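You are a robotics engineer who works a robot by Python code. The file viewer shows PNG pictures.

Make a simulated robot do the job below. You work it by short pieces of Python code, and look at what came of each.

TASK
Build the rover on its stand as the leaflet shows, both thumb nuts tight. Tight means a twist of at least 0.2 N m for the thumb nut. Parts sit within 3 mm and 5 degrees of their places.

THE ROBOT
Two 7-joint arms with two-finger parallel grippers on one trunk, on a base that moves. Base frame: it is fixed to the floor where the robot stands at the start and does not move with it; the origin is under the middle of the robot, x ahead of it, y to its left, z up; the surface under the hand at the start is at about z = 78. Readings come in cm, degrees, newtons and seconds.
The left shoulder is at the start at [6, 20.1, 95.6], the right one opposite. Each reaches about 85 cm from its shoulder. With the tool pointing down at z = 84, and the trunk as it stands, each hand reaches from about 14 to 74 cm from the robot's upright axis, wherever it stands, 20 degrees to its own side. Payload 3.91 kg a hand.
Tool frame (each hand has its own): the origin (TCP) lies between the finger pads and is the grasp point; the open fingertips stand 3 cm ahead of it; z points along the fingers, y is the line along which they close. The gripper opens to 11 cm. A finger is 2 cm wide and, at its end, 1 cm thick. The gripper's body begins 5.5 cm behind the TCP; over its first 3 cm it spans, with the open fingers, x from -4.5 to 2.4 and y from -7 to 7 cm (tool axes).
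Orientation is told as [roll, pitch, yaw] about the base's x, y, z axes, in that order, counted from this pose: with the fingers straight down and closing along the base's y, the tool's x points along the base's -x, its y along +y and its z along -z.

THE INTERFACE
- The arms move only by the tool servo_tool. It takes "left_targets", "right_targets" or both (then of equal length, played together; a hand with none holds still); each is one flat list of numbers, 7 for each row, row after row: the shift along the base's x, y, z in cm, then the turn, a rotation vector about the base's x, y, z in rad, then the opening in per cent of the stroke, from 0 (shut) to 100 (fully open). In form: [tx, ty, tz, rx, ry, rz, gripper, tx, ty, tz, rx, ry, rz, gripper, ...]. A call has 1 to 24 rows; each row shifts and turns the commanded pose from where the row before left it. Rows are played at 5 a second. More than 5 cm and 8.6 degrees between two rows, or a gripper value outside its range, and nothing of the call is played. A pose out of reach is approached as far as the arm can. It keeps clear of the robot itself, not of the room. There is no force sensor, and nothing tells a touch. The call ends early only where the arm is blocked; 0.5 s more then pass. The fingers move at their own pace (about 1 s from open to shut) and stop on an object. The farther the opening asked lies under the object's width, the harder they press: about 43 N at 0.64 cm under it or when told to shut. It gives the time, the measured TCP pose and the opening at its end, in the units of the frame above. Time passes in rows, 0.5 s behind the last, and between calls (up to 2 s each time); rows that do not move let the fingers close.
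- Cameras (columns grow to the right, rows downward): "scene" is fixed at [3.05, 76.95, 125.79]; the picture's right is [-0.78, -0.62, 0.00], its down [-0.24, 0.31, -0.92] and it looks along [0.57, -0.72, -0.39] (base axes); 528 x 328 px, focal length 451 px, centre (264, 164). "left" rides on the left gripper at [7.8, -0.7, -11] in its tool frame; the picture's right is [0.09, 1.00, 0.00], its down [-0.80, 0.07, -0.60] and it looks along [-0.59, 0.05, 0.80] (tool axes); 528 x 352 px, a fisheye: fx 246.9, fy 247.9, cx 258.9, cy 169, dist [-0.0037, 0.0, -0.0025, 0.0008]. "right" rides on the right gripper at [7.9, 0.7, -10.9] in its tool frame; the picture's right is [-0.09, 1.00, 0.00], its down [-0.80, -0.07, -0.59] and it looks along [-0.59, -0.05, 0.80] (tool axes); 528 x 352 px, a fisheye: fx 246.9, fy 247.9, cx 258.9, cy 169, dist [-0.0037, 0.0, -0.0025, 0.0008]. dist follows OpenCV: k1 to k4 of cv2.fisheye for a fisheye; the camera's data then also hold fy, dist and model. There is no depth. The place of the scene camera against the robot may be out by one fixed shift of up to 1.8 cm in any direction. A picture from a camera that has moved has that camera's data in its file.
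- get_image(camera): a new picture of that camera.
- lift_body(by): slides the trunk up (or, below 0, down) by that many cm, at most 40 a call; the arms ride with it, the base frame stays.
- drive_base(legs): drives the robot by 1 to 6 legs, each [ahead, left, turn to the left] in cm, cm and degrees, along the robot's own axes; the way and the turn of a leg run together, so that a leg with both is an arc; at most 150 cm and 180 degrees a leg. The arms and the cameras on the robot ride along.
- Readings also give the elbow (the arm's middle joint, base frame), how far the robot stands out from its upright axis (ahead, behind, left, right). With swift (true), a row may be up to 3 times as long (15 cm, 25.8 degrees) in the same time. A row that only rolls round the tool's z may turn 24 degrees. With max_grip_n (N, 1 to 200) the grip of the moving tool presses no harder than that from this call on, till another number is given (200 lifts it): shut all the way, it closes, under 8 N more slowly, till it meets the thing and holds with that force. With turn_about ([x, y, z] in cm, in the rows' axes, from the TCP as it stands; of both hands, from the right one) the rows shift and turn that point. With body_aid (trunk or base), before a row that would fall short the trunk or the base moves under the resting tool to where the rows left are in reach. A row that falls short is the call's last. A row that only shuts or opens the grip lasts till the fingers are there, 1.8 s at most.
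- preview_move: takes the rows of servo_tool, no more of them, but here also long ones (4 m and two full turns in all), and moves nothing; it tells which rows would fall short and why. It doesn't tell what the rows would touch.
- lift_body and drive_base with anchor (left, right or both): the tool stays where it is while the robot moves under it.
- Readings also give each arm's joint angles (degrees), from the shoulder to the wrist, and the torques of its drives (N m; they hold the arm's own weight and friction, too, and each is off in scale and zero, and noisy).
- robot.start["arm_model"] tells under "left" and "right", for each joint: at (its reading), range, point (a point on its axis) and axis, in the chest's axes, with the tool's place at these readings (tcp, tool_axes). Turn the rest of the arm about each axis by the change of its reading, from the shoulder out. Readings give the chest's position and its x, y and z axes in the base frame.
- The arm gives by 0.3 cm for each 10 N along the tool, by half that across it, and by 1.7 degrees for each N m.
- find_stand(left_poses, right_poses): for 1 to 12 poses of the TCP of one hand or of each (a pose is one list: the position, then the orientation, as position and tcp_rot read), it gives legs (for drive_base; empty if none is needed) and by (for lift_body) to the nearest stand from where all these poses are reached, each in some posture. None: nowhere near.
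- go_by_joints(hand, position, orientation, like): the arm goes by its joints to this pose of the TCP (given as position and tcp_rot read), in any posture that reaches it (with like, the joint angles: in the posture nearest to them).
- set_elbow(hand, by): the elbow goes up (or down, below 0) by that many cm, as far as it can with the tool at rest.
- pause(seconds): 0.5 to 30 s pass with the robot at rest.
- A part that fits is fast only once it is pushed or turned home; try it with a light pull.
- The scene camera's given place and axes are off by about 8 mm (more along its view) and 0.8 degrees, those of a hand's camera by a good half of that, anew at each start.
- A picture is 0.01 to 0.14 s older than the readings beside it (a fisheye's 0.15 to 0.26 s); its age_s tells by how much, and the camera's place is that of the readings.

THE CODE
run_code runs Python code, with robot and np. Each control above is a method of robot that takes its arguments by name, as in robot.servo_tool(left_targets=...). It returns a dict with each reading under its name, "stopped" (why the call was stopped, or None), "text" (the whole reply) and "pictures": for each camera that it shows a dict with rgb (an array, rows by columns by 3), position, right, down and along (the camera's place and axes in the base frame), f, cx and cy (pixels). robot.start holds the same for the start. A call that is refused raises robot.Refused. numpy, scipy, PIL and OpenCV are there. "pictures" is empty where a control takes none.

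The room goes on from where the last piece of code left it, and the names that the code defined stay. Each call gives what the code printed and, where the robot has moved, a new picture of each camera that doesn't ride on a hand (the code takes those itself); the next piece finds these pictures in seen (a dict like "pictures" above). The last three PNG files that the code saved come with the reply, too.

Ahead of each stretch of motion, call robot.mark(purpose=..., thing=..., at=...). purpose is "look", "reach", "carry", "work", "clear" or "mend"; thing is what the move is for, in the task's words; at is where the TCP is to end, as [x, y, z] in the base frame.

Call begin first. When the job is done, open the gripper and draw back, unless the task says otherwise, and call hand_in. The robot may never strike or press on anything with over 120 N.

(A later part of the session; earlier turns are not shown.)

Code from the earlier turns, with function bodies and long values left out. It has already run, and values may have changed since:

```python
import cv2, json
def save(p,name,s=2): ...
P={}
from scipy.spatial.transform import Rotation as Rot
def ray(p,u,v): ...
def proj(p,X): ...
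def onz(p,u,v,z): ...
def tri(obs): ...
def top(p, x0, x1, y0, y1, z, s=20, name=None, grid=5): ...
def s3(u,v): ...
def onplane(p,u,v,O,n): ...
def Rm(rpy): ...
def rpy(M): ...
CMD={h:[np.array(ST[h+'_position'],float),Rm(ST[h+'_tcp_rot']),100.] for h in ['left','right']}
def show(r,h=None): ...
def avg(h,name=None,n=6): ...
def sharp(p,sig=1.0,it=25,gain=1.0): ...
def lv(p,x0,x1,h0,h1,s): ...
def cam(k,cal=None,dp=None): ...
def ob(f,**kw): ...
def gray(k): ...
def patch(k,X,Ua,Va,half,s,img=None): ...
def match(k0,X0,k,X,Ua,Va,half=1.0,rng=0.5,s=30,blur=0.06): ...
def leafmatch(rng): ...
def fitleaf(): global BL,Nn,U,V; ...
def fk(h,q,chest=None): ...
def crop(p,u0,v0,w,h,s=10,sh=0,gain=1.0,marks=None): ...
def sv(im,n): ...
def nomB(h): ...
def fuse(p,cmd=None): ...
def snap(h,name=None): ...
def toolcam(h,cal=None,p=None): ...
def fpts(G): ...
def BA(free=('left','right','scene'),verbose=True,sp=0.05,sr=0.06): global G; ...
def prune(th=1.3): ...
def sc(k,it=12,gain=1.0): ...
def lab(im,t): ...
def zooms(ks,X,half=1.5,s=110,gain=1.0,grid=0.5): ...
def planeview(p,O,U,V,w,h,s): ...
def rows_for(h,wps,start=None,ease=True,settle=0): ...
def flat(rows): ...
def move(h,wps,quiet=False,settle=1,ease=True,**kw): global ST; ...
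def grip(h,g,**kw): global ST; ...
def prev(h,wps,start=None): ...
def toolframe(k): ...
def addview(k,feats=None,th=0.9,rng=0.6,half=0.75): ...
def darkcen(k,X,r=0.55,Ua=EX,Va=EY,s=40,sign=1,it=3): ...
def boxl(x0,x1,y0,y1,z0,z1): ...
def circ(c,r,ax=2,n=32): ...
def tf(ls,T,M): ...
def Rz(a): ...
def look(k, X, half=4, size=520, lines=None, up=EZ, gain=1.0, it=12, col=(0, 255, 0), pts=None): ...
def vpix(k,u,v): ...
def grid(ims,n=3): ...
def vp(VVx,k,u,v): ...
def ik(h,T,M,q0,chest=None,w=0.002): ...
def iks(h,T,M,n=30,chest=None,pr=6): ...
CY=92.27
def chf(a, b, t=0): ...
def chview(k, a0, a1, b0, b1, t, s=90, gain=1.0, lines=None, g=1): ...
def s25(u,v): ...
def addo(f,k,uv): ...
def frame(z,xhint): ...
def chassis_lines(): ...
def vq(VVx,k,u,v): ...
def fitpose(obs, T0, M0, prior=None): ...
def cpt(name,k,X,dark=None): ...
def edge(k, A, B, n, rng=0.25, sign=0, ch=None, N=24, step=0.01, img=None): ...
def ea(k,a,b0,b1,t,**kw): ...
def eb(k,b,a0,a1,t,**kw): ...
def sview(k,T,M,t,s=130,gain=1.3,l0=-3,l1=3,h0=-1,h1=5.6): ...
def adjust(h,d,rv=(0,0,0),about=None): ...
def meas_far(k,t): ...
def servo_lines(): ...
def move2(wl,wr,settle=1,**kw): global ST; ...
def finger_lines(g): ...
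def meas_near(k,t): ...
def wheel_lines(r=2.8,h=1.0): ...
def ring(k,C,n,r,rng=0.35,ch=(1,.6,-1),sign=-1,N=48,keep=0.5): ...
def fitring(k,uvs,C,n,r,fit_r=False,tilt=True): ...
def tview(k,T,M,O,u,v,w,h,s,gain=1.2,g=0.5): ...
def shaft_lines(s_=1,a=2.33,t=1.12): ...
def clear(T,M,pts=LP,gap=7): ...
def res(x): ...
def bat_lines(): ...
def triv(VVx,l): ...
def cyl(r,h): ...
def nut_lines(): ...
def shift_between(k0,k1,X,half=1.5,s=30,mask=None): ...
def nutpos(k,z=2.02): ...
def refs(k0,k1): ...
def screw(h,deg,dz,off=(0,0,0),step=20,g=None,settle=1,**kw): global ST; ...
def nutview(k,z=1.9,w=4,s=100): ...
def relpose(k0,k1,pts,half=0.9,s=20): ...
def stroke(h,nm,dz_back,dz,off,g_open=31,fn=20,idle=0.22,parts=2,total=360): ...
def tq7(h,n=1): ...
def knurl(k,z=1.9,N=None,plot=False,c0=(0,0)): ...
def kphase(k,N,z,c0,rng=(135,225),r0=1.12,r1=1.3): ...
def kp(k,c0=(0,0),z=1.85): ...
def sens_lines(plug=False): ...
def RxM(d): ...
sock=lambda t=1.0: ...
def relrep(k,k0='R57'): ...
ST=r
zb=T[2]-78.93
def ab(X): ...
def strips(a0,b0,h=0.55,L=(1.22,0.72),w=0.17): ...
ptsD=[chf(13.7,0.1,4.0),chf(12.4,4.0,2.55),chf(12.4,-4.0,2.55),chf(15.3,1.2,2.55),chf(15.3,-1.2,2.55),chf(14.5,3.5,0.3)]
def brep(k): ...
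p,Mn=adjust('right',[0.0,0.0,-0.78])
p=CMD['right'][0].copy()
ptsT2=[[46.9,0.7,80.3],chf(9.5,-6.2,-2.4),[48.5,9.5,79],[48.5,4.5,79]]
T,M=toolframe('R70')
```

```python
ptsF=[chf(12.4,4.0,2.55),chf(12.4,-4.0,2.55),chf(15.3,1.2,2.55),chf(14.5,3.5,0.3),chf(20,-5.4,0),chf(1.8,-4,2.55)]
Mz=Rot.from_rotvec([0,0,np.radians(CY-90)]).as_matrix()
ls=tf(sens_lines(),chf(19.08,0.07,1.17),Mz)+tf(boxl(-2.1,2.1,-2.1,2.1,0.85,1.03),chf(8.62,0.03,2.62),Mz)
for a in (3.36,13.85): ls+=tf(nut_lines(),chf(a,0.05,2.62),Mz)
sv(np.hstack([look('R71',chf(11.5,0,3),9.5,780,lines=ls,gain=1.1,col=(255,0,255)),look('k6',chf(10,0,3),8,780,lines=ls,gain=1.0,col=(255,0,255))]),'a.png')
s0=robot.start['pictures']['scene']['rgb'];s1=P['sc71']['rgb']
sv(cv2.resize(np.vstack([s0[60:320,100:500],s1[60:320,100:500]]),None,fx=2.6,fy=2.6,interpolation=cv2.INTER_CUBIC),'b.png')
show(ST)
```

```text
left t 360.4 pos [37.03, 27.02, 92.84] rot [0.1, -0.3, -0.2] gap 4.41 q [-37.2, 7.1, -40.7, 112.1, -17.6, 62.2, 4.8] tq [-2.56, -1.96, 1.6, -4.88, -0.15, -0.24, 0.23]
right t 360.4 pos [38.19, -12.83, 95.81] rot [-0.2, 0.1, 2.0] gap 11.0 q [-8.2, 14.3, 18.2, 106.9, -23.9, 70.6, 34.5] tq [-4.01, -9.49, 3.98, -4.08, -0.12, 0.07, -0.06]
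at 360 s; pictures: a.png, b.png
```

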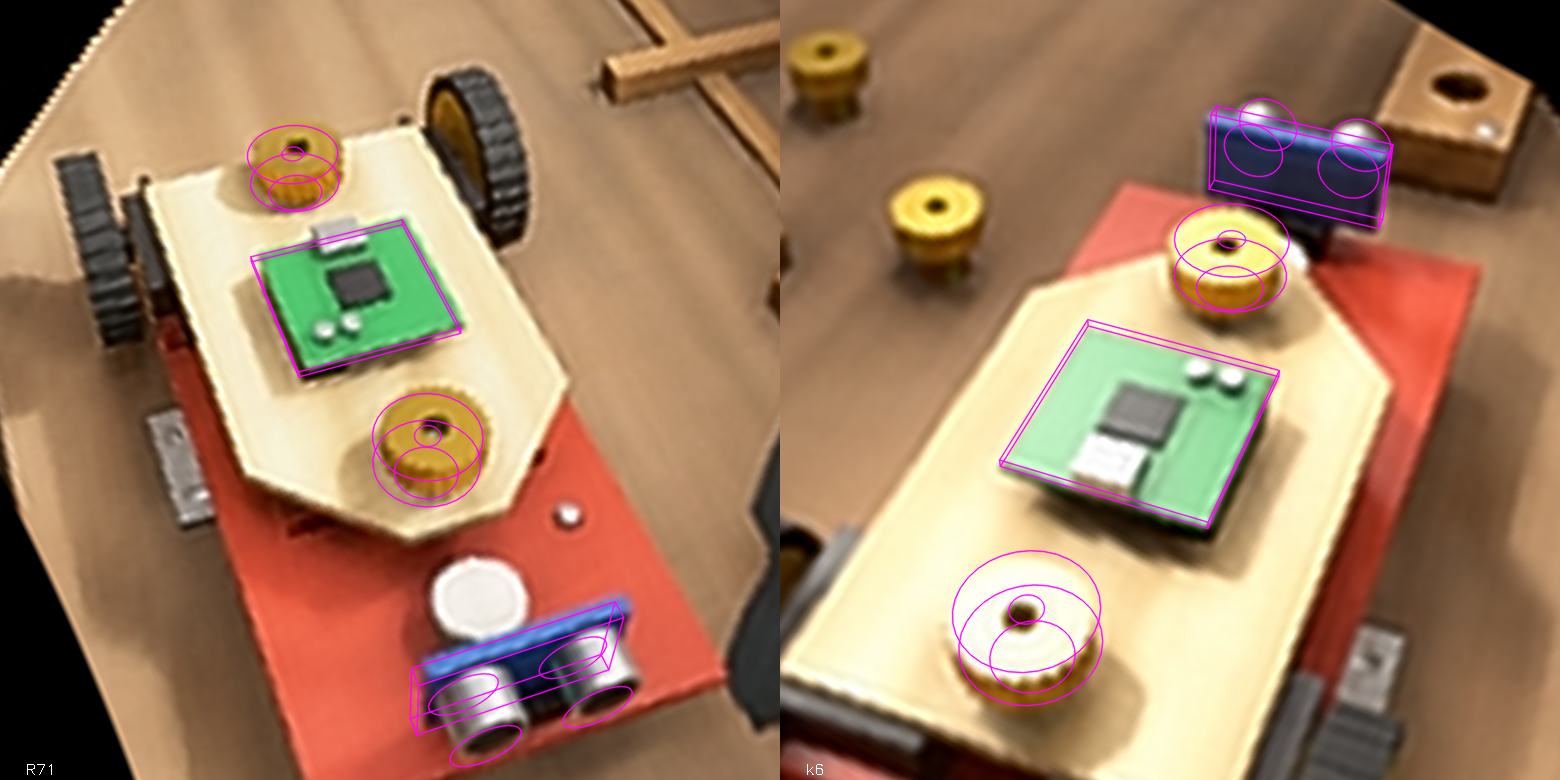

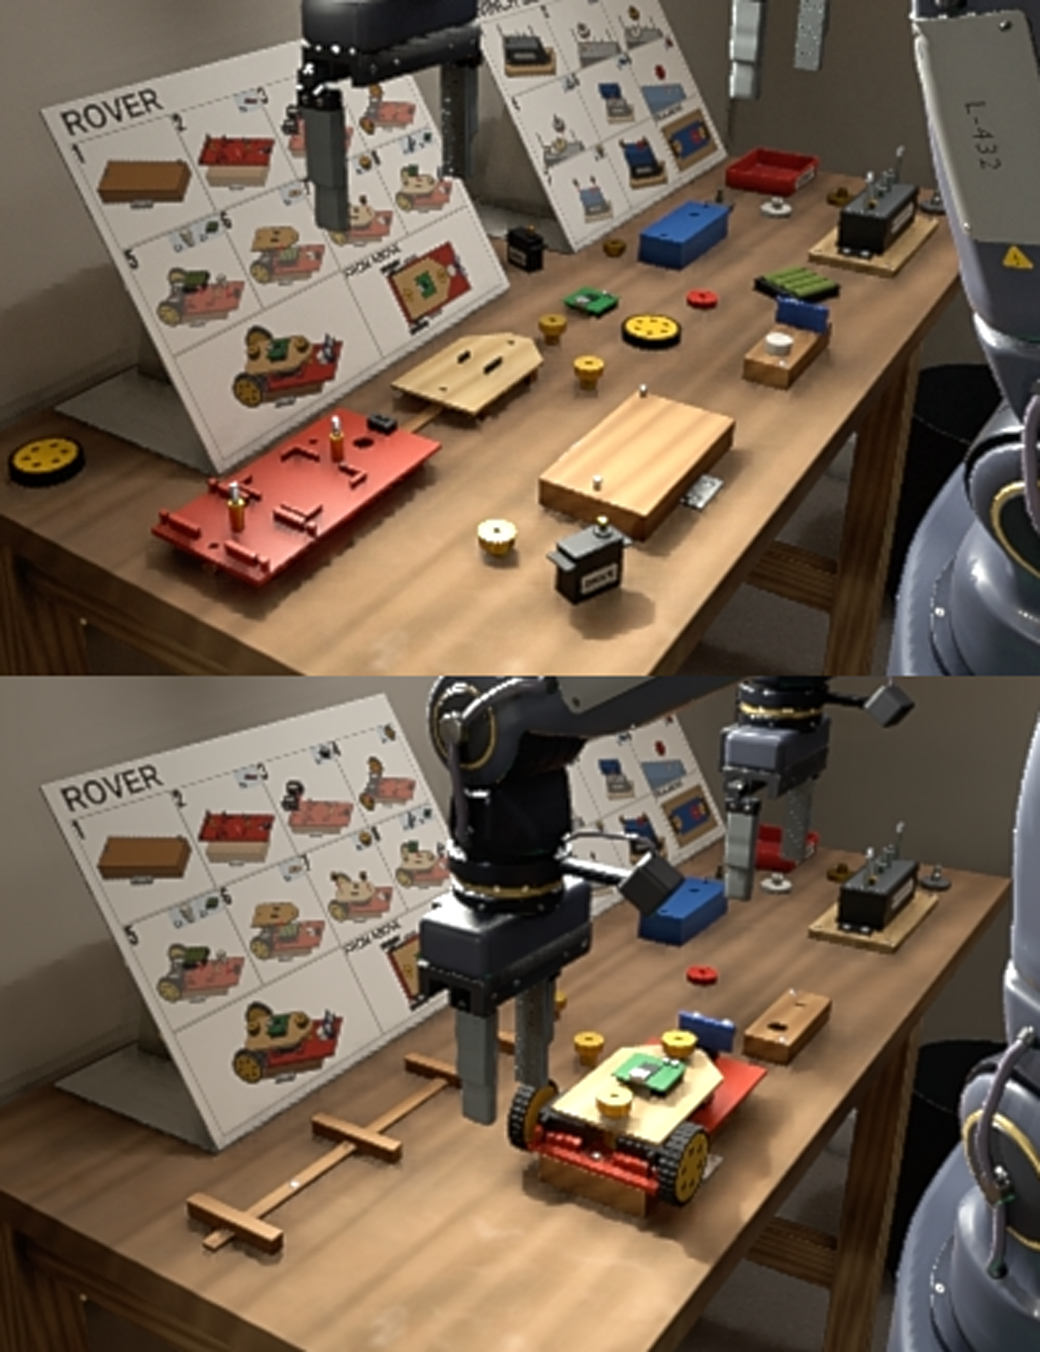

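Request:
hand_in()

```text
Handed in.
```

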